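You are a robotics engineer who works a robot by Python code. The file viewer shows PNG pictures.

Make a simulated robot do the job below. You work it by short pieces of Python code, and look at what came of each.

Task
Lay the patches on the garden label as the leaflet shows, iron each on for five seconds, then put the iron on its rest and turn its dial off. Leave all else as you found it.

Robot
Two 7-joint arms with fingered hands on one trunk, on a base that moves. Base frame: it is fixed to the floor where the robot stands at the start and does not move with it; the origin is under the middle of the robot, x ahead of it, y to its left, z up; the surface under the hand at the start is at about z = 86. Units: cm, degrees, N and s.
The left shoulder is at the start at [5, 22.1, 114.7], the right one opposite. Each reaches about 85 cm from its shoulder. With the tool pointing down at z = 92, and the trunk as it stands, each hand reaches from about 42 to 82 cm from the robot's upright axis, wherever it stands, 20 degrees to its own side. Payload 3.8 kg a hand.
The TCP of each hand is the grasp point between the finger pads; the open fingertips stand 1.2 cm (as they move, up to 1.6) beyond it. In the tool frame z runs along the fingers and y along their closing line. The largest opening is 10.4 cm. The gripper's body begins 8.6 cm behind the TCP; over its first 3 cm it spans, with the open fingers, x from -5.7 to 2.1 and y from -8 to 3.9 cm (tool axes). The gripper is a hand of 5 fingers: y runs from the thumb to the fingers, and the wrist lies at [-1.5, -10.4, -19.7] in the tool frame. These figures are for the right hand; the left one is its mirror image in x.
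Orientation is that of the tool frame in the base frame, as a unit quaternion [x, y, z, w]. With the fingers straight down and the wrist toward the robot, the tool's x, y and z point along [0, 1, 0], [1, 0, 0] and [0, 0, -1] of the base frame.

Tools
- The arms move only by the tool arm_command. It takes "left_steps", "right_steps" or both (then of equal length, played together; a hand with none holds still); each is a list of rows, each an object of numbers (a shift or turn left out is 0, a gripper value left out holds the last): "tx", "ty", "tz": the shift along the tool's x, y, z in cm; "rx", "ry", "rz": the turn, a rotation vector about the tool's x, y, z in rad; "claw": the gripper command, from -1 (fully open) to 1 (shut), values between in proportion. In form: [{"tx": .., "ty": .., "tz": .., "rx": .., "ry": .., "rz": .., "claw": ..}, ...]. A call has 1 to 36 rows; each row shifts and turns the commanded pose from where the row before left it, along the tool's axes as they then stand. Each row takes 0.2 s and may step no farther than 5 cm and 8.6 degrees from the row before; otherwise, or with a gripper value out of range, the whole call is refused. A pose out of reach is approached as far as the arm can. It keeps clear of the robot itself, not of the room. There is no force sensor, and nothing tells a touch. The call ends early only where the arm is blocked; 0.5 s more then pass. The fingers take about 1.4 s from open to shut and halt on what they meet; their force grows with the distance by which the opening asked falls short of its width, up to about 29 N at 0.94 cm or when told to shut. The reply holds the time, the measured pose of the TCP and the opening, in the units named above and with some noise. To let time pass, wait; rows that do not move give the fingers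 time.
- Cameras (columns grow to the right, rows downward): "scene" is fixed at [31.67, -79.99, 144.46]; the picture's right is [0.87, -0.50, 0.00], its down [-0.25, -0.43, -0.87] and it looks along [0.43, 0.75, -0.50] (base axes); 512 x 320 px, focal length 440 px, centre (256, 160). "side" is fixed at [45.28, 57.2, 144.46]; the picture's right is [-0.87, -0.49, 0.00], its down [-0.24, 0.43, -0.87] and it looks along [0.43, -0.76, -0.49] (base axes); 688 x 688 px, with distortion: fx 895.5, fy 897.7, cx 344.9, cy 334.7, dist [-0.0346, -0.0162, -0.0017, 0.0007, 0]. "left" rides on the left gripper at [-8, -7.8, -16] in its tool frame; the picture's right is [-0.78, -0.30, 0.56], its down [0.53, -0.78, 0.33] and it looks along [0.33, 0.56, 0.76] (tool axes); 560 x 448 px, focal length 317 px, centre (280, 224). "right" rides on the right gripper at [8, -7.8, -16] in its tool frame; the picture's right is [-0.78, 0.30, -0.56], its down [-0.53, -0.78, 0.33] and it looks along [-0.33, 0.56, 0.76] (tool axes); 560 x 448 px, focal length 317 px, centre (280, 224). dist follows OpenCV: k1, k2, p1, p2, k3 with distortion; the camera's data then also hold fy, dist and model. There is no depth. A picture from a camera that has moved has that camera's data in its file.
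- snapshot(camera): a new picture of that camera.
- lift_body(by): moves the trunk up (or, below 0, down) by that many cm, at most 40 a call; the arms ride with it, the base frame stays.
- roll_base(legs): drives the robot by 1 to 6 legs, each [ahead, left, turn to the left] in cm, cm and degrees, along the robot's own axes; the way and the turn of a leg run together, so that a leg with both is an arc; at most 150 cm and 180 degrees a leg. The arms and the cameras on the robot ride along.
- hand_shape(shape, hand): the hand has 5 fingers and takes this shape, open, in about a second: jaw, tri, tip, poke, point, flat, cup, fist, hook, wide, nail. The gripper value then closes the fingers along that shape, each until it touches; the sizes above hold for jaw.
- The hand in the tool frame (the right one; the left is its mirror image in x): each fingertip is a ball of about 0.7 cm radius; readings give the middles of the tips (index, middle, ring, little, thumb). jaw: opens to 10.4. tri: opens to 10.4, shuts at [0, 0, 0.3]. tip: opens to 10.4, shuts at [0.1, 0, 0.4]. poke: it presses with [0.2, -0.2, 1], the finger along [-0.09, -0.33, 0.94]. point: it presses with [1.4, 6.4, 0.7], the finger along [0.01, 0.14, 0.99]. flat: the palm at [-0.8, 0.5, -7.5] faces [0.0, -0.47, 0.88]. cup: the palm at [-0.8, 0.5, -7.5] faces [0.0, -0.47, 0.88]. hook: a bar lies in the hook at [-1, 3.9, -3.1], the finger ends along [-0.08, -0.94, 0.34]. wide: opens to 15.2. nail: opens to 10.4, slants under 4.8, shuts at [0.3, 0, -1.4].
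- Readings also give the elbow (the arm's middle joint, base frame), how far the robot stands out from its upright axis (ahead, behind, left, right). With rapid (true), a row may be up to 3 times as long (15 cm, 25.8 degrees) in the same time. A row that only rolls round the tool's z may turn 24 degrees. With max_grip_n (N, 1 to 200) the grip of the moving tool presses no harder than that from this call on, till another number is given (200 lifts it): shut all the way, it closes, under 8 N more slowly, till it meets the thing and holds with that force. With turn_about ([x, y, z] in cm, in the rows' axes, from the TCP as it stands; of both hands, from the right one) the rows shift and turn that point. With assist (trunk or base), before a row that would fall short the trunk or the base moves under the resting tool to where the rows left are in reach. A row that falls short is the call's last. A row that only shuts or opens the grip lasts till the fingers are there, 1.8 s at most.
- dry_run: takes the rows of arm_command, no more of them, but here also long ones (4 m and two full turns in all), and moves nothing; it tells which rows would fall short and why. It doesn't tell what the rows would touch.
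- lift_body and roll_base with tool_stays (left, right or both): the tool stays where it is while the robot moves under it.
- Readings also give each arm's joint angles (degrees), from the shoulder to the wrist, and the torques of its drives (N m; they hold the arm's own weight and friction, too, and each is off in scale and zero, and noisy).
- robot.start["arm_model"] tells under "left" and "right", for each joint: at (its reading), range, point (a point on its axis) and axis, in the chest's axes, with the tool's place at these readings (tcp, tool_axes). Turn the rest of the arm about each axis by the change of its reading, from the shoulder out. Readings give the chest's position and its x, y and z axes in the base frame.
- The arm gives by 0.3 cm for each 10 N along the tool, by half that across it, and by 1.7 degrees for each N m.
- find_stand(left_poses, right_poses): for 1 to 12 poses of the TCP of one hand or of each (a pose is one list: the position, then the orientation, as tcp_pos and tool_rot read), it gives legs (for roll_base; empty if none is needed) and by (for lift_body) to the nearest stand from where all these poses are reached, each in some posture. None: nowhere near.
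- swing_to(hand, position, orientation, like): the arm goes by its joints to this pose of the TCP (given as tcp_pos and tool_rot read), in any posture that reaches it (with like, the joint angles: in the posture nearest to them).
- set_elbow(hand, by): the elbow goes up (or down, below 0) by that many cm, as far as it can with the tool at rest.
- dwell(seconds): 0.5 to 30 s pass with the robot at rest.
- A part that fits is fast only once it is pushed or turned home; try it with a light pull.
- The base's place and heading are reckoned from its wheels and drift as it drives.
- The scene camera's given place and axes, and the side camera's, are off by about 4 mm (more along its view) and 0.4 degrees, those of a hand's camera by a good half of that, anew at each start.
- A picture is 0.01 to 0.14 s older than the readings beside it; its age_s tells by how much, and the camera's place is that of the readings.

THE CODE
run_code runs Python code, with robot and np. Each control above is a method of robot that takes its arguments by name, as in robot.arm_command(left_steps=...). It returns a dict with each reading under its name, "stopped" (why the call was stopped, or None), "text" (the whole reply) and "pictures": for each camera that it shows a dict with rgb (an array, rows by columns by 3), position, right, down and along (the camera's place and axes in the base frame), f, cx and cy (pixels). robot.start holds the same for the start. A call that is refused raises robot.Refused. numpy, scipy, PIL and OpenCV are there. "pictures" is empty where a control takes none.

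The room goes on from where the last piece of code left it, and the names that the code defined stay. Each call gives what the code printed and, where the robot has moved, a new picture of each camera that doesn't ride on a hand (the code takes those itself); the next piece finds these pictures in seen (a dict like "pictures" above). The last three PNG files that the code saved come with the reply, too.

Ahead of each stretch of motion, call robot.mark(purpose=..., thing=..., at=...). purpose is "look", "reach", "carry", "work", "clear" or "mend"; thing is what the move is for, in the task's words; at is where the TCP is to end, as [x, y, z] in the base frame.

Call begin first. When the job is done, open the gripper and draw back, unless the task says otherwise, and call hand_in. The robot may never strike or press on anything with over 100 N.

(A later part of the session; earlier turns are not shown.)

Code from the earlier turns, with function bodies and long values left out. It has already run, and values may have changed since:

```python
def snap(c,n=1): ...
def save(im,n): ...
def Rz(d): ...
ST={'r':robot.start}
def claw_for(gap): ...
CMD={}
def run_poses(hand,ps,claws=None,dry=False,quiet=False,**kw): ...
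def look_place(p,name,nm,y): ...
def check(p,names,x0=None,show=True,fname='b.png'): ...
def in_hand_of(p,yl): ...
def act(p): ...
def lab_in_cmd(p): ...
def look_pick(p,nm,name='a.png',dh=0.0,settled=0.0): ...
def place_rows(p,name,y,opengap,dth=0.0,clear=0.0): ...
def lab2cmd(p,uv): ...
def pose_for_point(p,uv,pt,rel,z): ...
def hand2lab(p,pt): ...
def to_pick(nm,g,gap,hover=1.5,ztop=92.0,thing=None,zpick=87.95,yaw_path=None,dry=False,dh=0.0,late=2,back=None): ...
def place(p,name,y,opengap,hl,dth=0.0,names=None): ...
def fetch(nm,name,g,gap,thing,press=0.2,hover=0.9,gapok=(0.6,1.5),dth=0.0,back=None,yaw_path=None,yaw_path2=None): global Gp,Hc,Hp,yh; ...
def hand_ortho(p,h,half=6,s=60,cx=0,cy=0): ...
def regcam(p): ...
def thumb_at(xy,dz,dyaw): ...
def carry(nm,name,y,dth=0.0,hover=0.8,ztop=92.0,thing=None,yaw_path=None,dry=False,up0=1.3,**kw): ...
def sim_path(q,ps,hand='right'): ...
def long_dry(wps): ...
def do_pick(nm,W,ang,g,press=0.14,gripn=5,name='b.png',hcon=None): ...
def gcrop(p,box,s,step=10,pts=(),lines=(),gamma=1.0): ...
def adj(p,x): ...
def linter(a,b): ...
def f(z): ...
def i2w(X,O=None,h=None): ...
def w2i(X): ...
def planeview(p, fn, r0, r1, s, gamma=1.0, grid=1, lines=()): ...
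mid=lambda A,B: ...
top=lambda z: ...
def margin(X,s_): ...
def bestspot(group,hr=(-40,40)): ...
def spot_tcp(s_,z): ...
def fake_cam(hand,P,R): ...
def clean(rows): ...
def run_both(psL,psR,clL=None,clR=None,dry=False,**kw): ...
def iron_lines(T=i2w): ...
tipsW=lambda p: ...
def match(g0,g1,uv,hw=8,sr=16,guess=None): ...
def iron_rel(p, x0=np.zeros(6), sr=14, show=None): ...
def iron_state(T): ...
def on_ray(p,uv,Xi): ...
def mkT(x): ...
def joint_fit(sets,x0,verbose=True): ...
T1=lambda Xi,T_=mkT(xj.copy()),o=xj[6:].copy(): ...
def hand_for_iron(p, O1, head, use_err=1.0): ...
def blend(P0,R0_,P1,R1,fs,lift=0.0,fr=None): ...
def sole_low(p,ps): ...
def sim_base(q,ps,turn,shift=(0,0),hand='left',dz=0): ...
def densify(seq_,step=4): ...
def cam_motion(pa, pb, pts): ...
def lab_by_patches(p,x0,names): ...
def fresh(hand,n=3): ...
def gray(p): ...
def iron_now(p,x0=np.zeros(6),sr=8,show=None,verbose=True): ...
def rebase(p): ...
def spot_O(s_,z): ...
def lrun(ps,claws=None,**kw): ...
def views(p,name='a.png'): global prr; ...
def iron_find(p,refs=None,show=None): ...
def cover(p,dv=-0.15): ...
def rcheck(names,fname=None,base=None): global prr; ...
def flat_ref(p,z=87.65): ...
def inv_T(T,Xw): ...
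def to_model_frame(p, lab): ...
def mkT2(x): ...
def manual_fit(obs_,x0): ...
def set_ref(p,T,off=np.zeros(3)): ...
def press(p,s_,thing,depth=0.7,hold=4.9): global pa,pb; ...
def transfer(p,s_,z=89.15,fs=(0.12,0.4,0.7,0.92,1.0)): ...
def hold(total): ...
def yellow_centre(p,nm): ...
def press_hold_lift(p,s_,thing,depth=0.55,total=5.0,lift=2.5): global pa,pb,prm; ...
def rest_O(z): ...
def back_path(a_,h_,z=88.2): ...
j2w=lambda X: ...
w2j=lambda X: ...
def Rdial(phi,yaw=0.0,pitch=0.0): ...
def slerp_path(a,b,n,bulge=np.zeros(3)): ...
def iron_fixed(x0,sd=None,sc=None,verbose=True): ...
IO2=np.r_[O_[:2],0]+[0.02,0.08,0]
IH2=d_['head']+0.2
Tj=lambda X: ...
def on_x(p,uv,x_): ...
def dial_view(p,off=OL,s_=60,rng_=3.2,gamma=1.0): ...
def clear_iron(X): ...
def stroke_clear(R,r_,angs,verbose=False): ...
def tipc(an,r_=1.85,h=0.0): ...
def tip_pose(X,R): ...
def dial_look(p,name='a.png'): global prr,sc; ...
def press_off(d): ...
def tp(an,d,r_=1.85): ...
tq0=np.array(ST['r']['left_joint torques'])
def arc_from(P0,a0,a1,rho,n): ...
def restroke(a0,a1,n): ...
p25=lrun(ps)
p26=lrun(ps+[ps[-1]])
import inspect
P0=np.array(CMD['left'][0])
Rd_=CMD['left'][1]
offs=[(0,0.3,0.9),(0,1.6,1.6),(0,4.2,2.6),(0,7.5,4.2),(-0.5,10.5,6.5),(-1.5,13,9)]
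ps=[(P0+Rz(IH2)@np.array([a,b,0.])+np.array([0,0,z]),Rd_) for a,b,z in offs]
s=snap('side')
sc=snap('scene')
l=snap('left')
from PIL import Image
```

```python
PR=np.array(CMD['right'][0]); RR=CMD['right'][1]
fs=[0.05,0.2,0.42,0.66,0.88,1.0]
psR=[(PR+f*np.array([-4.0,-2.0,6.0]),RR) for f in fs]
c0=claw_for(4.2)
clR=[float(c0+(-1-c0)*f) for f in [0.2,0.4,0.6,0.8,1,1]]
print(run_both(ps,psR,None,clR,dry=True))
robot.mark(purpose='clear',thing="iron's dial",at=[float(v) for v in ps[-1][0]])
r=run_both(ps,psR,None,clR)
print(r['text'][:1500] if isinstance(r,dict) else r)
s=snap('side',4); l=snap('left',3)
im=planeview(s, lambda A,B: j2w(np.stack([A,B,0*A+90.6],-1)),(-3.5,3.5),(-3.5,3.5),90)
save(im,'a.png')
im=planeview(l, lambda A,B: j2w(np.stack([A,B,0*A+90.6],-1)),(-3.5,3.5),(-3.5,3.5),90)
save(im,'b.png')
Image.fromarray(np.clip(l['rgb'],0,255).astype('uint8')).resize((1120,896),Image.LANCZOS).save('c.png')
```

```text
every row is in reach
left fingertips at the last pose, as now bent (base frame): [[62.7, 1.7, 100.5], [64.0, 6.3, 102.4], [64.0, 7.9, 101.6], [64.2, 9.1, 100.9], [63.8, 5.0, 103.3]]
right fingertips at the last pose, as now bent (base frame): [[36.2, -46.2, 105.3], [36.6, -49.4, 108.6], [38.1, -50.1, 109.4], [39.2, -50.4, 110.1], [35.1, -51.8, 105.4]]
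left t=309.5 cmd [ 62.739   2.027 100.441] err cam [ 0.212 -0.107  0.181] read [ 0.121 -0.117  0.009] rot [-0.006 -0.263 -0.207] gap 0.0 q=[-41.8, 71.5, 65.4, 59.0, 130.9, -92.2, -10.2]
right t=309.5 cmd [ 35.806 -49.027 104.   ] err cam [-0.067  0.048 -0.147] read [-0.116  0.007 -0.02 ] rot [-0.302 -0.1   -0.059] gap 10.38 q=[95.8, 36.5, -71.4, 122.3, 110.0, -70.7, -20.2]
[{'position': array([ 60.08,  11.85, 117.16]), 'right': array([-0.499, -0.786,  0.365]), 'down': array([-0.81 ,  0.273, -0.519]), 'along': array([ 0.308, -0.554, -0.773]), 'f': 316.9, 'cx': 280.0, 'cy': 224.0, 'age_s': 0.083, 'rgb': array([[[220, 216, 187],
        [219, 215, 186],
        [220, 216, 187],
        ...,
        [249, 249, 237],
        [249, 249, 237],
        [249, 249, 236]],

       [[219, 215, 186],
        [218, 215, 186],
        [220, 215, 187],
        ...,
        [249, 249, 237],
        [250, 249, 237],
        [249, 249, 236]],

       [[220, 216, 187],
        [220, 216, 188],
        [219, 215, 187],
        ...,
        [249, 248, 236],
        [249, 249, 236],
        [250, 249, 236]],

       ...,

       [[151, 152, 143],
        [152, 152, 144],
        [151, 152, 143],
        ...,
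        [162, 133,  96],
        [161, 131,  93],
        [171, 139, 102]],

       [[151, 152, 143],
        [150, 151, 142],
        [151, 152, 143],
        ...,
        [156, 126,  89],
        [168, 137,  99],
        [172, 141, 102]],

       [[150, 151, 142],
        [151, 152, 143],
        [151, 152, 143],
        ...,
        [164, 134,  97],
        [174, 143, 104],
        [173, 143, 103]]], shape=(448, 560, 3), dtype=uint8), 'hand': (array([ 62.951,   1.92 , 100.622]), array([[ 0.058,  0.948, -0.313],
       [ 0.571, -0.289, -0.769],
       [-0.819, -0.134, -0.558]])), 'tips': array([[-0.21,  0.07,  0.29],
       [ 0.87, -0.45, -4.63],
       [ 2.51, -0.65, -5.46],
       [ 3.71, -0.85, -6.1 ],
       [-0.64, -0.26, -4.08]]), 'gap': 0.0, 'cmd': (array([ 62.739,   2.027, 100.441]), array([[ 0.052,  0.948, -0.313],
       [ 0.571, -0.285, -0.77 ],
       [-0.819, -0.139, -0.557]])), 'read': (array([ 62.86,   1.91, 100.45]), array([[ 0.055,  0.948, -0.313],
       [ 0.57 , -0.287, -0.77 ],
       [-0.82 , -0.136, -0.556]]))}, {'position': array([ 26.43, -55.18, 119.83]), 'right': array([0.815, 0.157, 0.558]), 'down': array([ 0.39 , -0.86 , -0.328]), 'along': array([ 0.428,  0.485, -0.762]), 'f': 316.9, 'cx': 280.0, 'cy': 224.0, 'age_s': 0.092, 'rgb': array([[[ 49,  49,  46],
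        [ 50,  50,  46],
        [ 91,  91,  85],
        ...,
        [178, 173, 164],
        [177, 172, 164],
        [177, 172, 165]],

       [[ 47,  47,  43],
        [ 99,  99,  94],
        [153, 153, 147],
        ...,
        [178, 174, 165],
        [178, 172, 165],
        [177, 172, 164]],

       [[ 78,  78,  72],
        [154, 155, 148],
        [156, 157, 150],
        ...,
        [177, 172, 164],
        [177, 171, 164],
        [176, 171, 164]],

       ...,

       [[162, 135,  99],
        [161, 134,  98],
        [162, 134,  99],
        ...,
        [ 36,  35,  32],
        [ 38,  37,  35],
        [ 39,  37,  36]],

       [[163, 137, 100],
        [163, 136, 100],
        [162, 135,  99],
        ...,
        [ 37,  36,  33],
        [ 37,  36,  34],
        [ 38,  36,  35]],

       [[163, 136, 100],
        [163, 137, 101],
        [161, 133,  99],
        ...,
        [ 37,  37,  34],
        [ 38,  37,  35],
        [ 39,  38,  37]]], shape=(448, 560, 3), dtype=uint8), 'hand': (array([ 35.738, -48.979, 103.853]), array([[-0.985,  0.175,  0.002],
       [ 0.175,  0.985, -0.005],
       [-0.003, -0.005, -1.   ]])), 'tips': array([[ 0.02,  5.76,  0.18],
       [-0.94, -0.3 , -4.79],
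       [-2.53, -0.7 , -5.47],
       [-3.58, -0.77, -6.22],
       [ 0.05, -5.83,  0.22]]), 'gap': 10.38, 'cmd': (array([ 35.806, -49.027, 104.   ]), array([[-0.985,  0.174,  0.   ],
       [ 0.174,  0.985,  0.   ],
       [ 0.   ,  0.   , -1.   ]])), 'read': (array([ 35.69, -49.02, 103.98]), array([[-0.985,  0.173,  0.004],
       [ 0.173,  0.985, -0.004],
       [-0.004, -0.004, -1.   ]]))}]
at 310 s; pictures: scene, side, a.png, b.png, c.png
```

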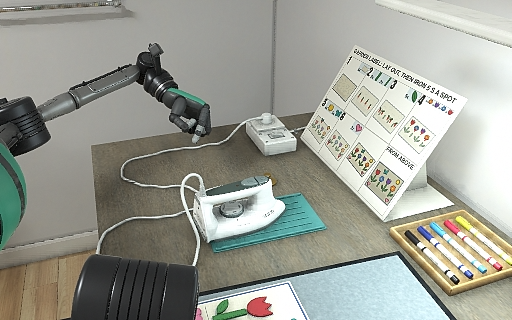

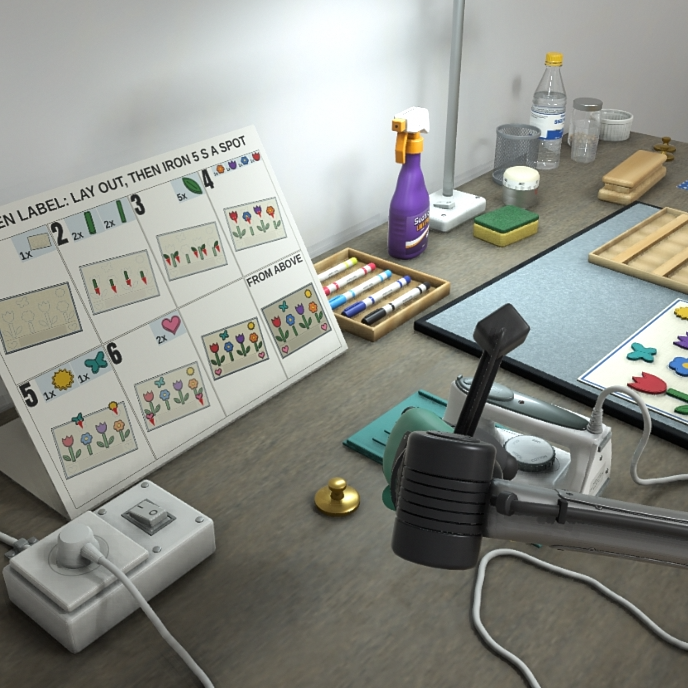

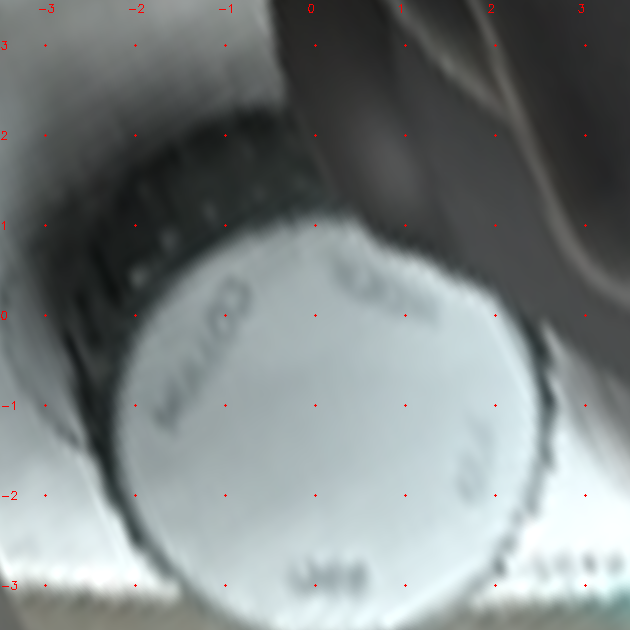

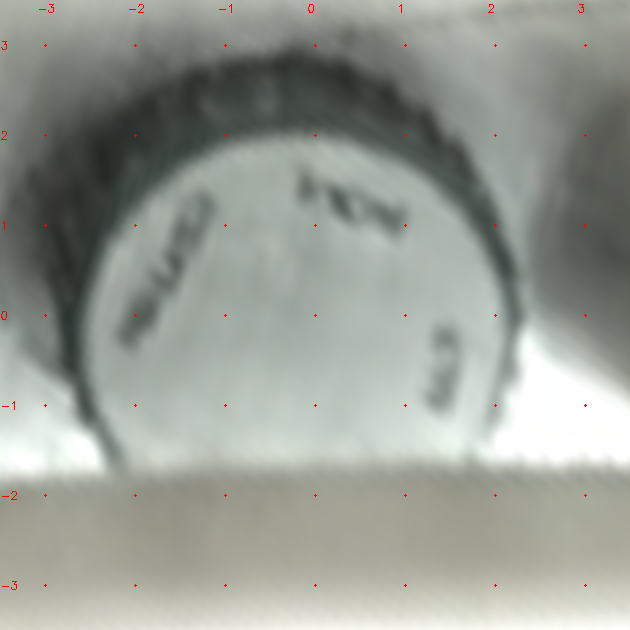

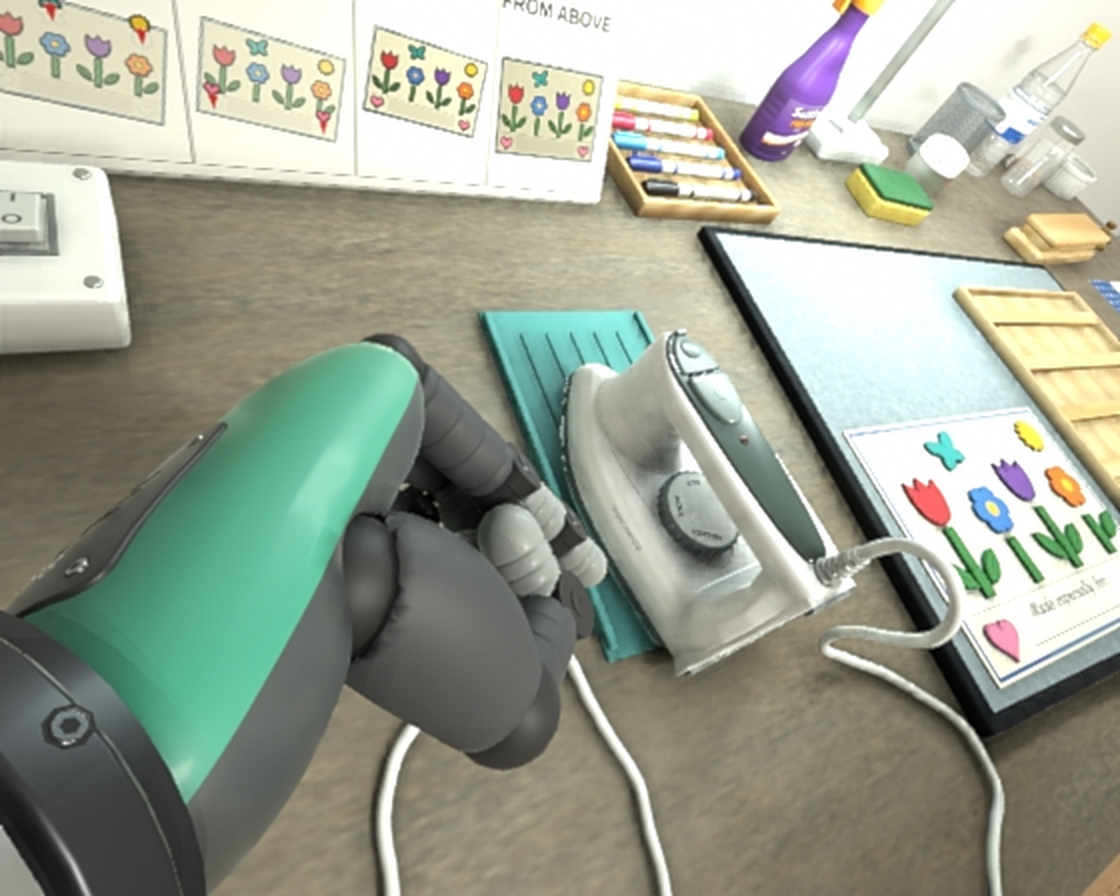

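```python
sc=snap('scene',8)
im=planeview(sc, lambda A,B: j2w(np.stack([A,B,0*A+90.6],-1)),(-5,5),(-6.5,3.5),70)
save(im,'a.png')
rr=snap('right',3)
Image.fromarray(np.clip(rr['rgb'],0,255).astype('uint8')).resize((1120,896),Image.LANCZOS).save('c.png')
a=np.clip(sc['rgb'],0,255).astype('uint8')[165:265,180:340]
Image.fromarray(a).resize((1120,700),Image.LANCZOS).save('b.png')
```

```text
at 310 s; pictures: a.png, c.png, b.png
```

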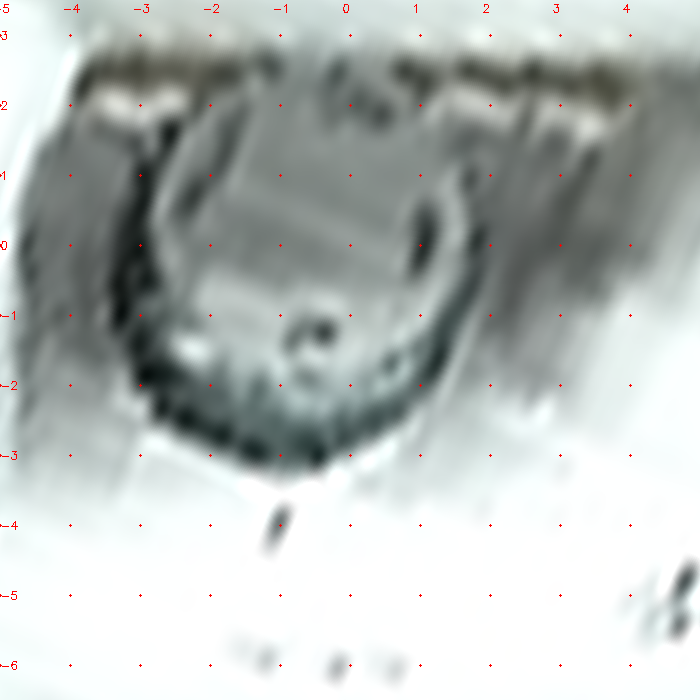

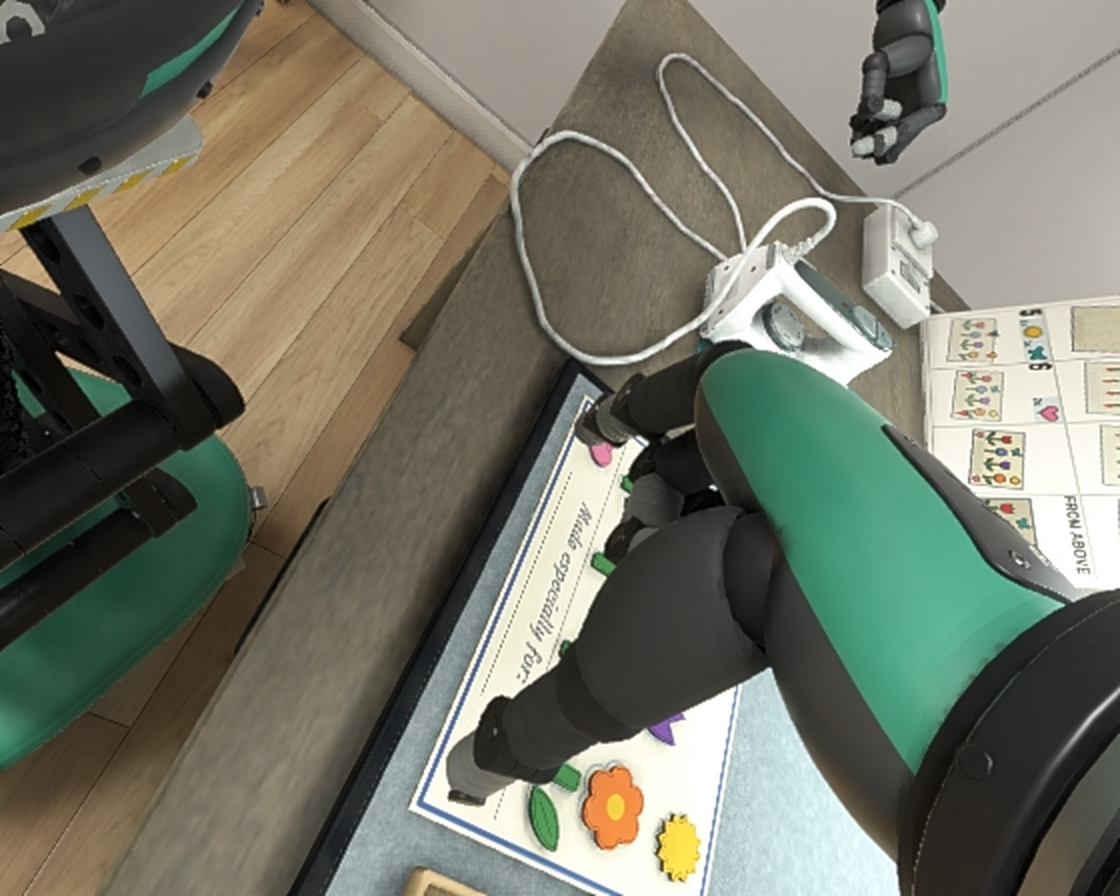

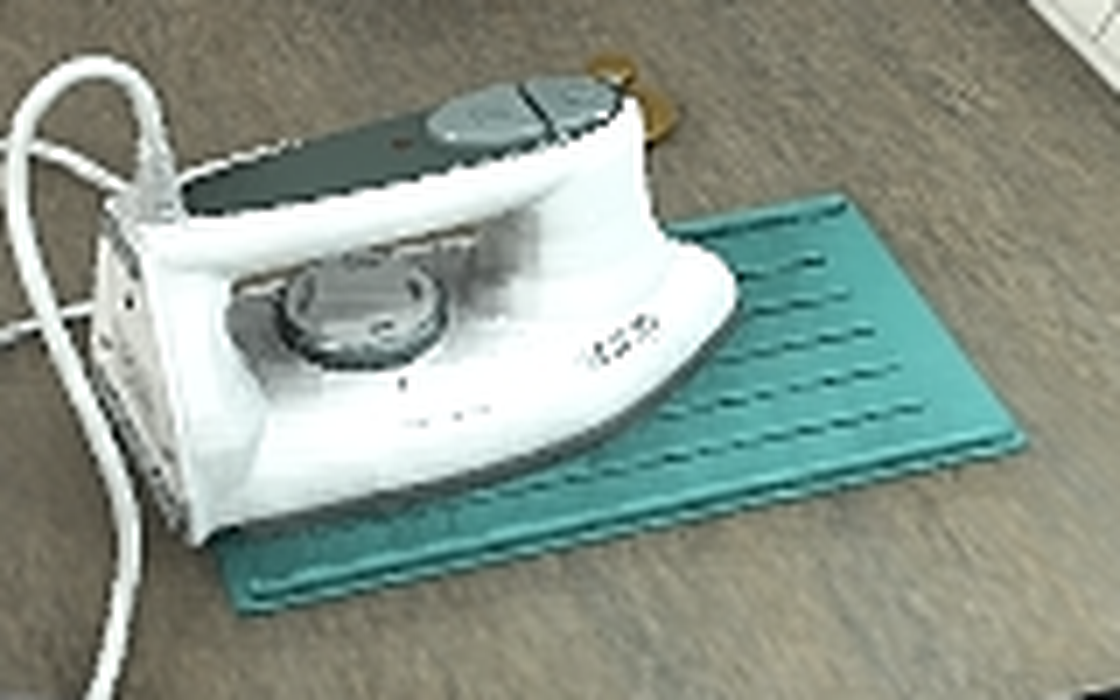

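```python
robot.mark(purpose='clear',thing="iron's dial",at=[float(v) for v in CMD['left'][0]])
r=robot.hand_shape(shape='jaw',hand='left')
print(r['text'][:900])
l=snap('left',3)
Image.fromarray(np.clip(l['rgb'],0,255).astype('uint8')).resize((1120,896),Image.LANCZOS).save('c.png')
```

```text
clock: 310.4
left_tcp_pos: [62.88, 1.89, 100.43]
left_tool_rot: [0.689, 0.551, -0.411, 0.23]
left_finger_gap: 9.53
left_shape: jaw
left_fingertips: [[-0.48, 5.35, 0.39], [1.08, 5.52, 0.38], [2.79, 5.21, 0.2], [4.34, 4.79, -1.49], [-0.11, -5.56, 0.19]]
left_joint angles: [-41.8, 71.5, 65.4, 59.0, 131.0, -92.2, -10.3]
left_joint torques: [2.98, 11.45, 7.76, 2.49, 0.95, 0.14, -0.14]
left_elbow: [29.79, 6.56, 109.48]
right_tcp_pos: [35.71, -49.02, 103.97]
right_tool_rot: [0.087, 0.996, -0.002, 0.001]
right_finger_gap: 10.35
right_shape: nail
right_fingertips: [[0.02, 5.76, 0.18], [-0.94, -0.3, -4.79], [-2.53, -0.7, -5.47], [-3.58, -0.77, -6.22], [0.05, -5.83, 0.22]]
right_joint angles: [95.8, 36.5, -71.4, 122.3, 110.0, -70.7, -20.2]
right_joint torques: [12.92, -0.2, 7.52, -0.84, 0.2, 0.69, -0.04]
right_elbow: [16.96, -85.46, 114.5]
trunk travel left (down, up): [-22.4, 23.2]
robot x, y, hea
at 311 s; pictures: scene, side, c.png
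```

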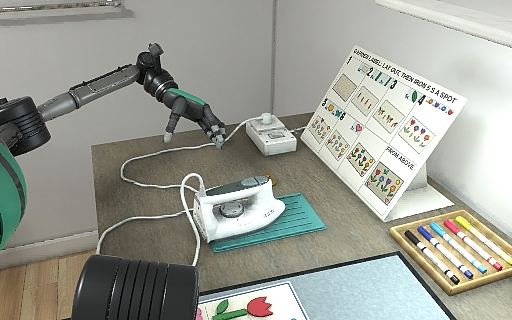

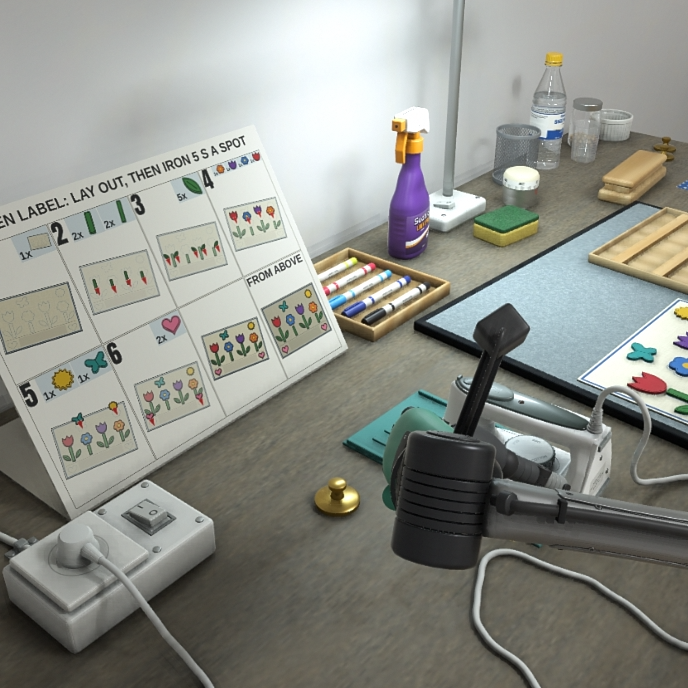

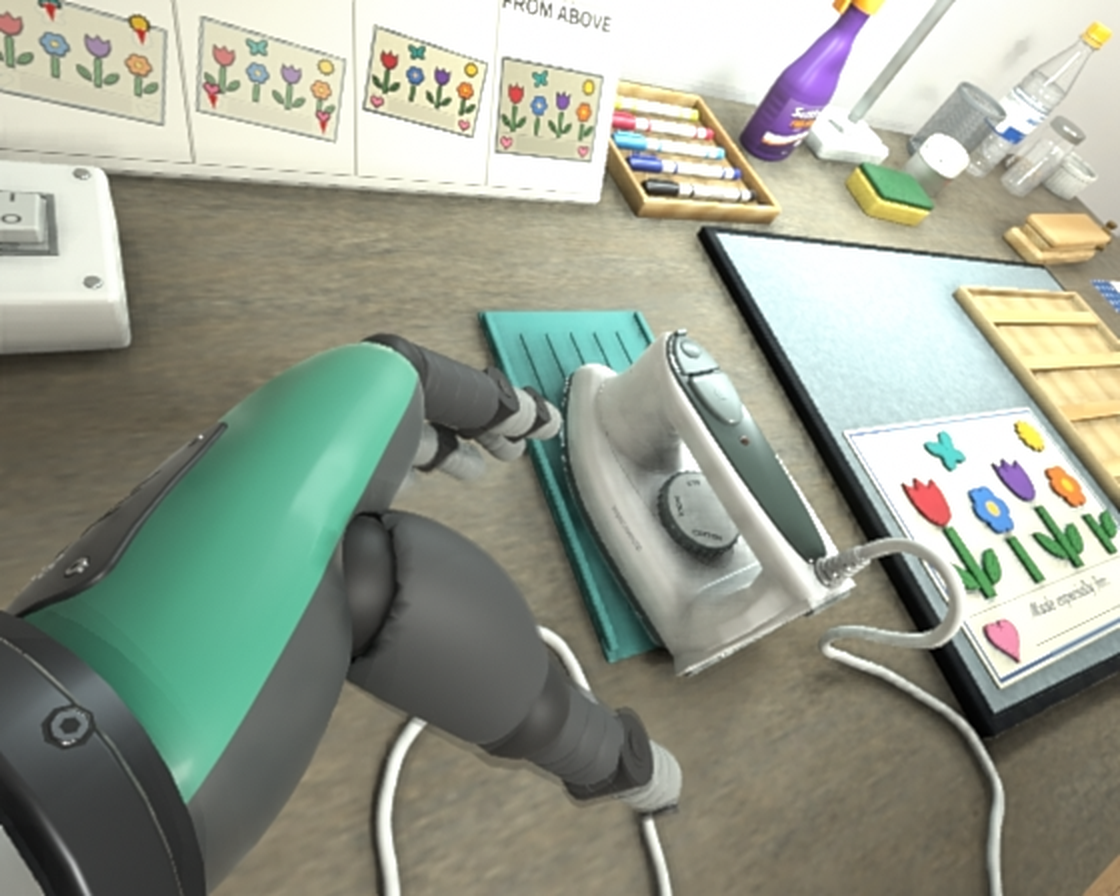

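Request:
hand_in()

```text
Handed in.
```

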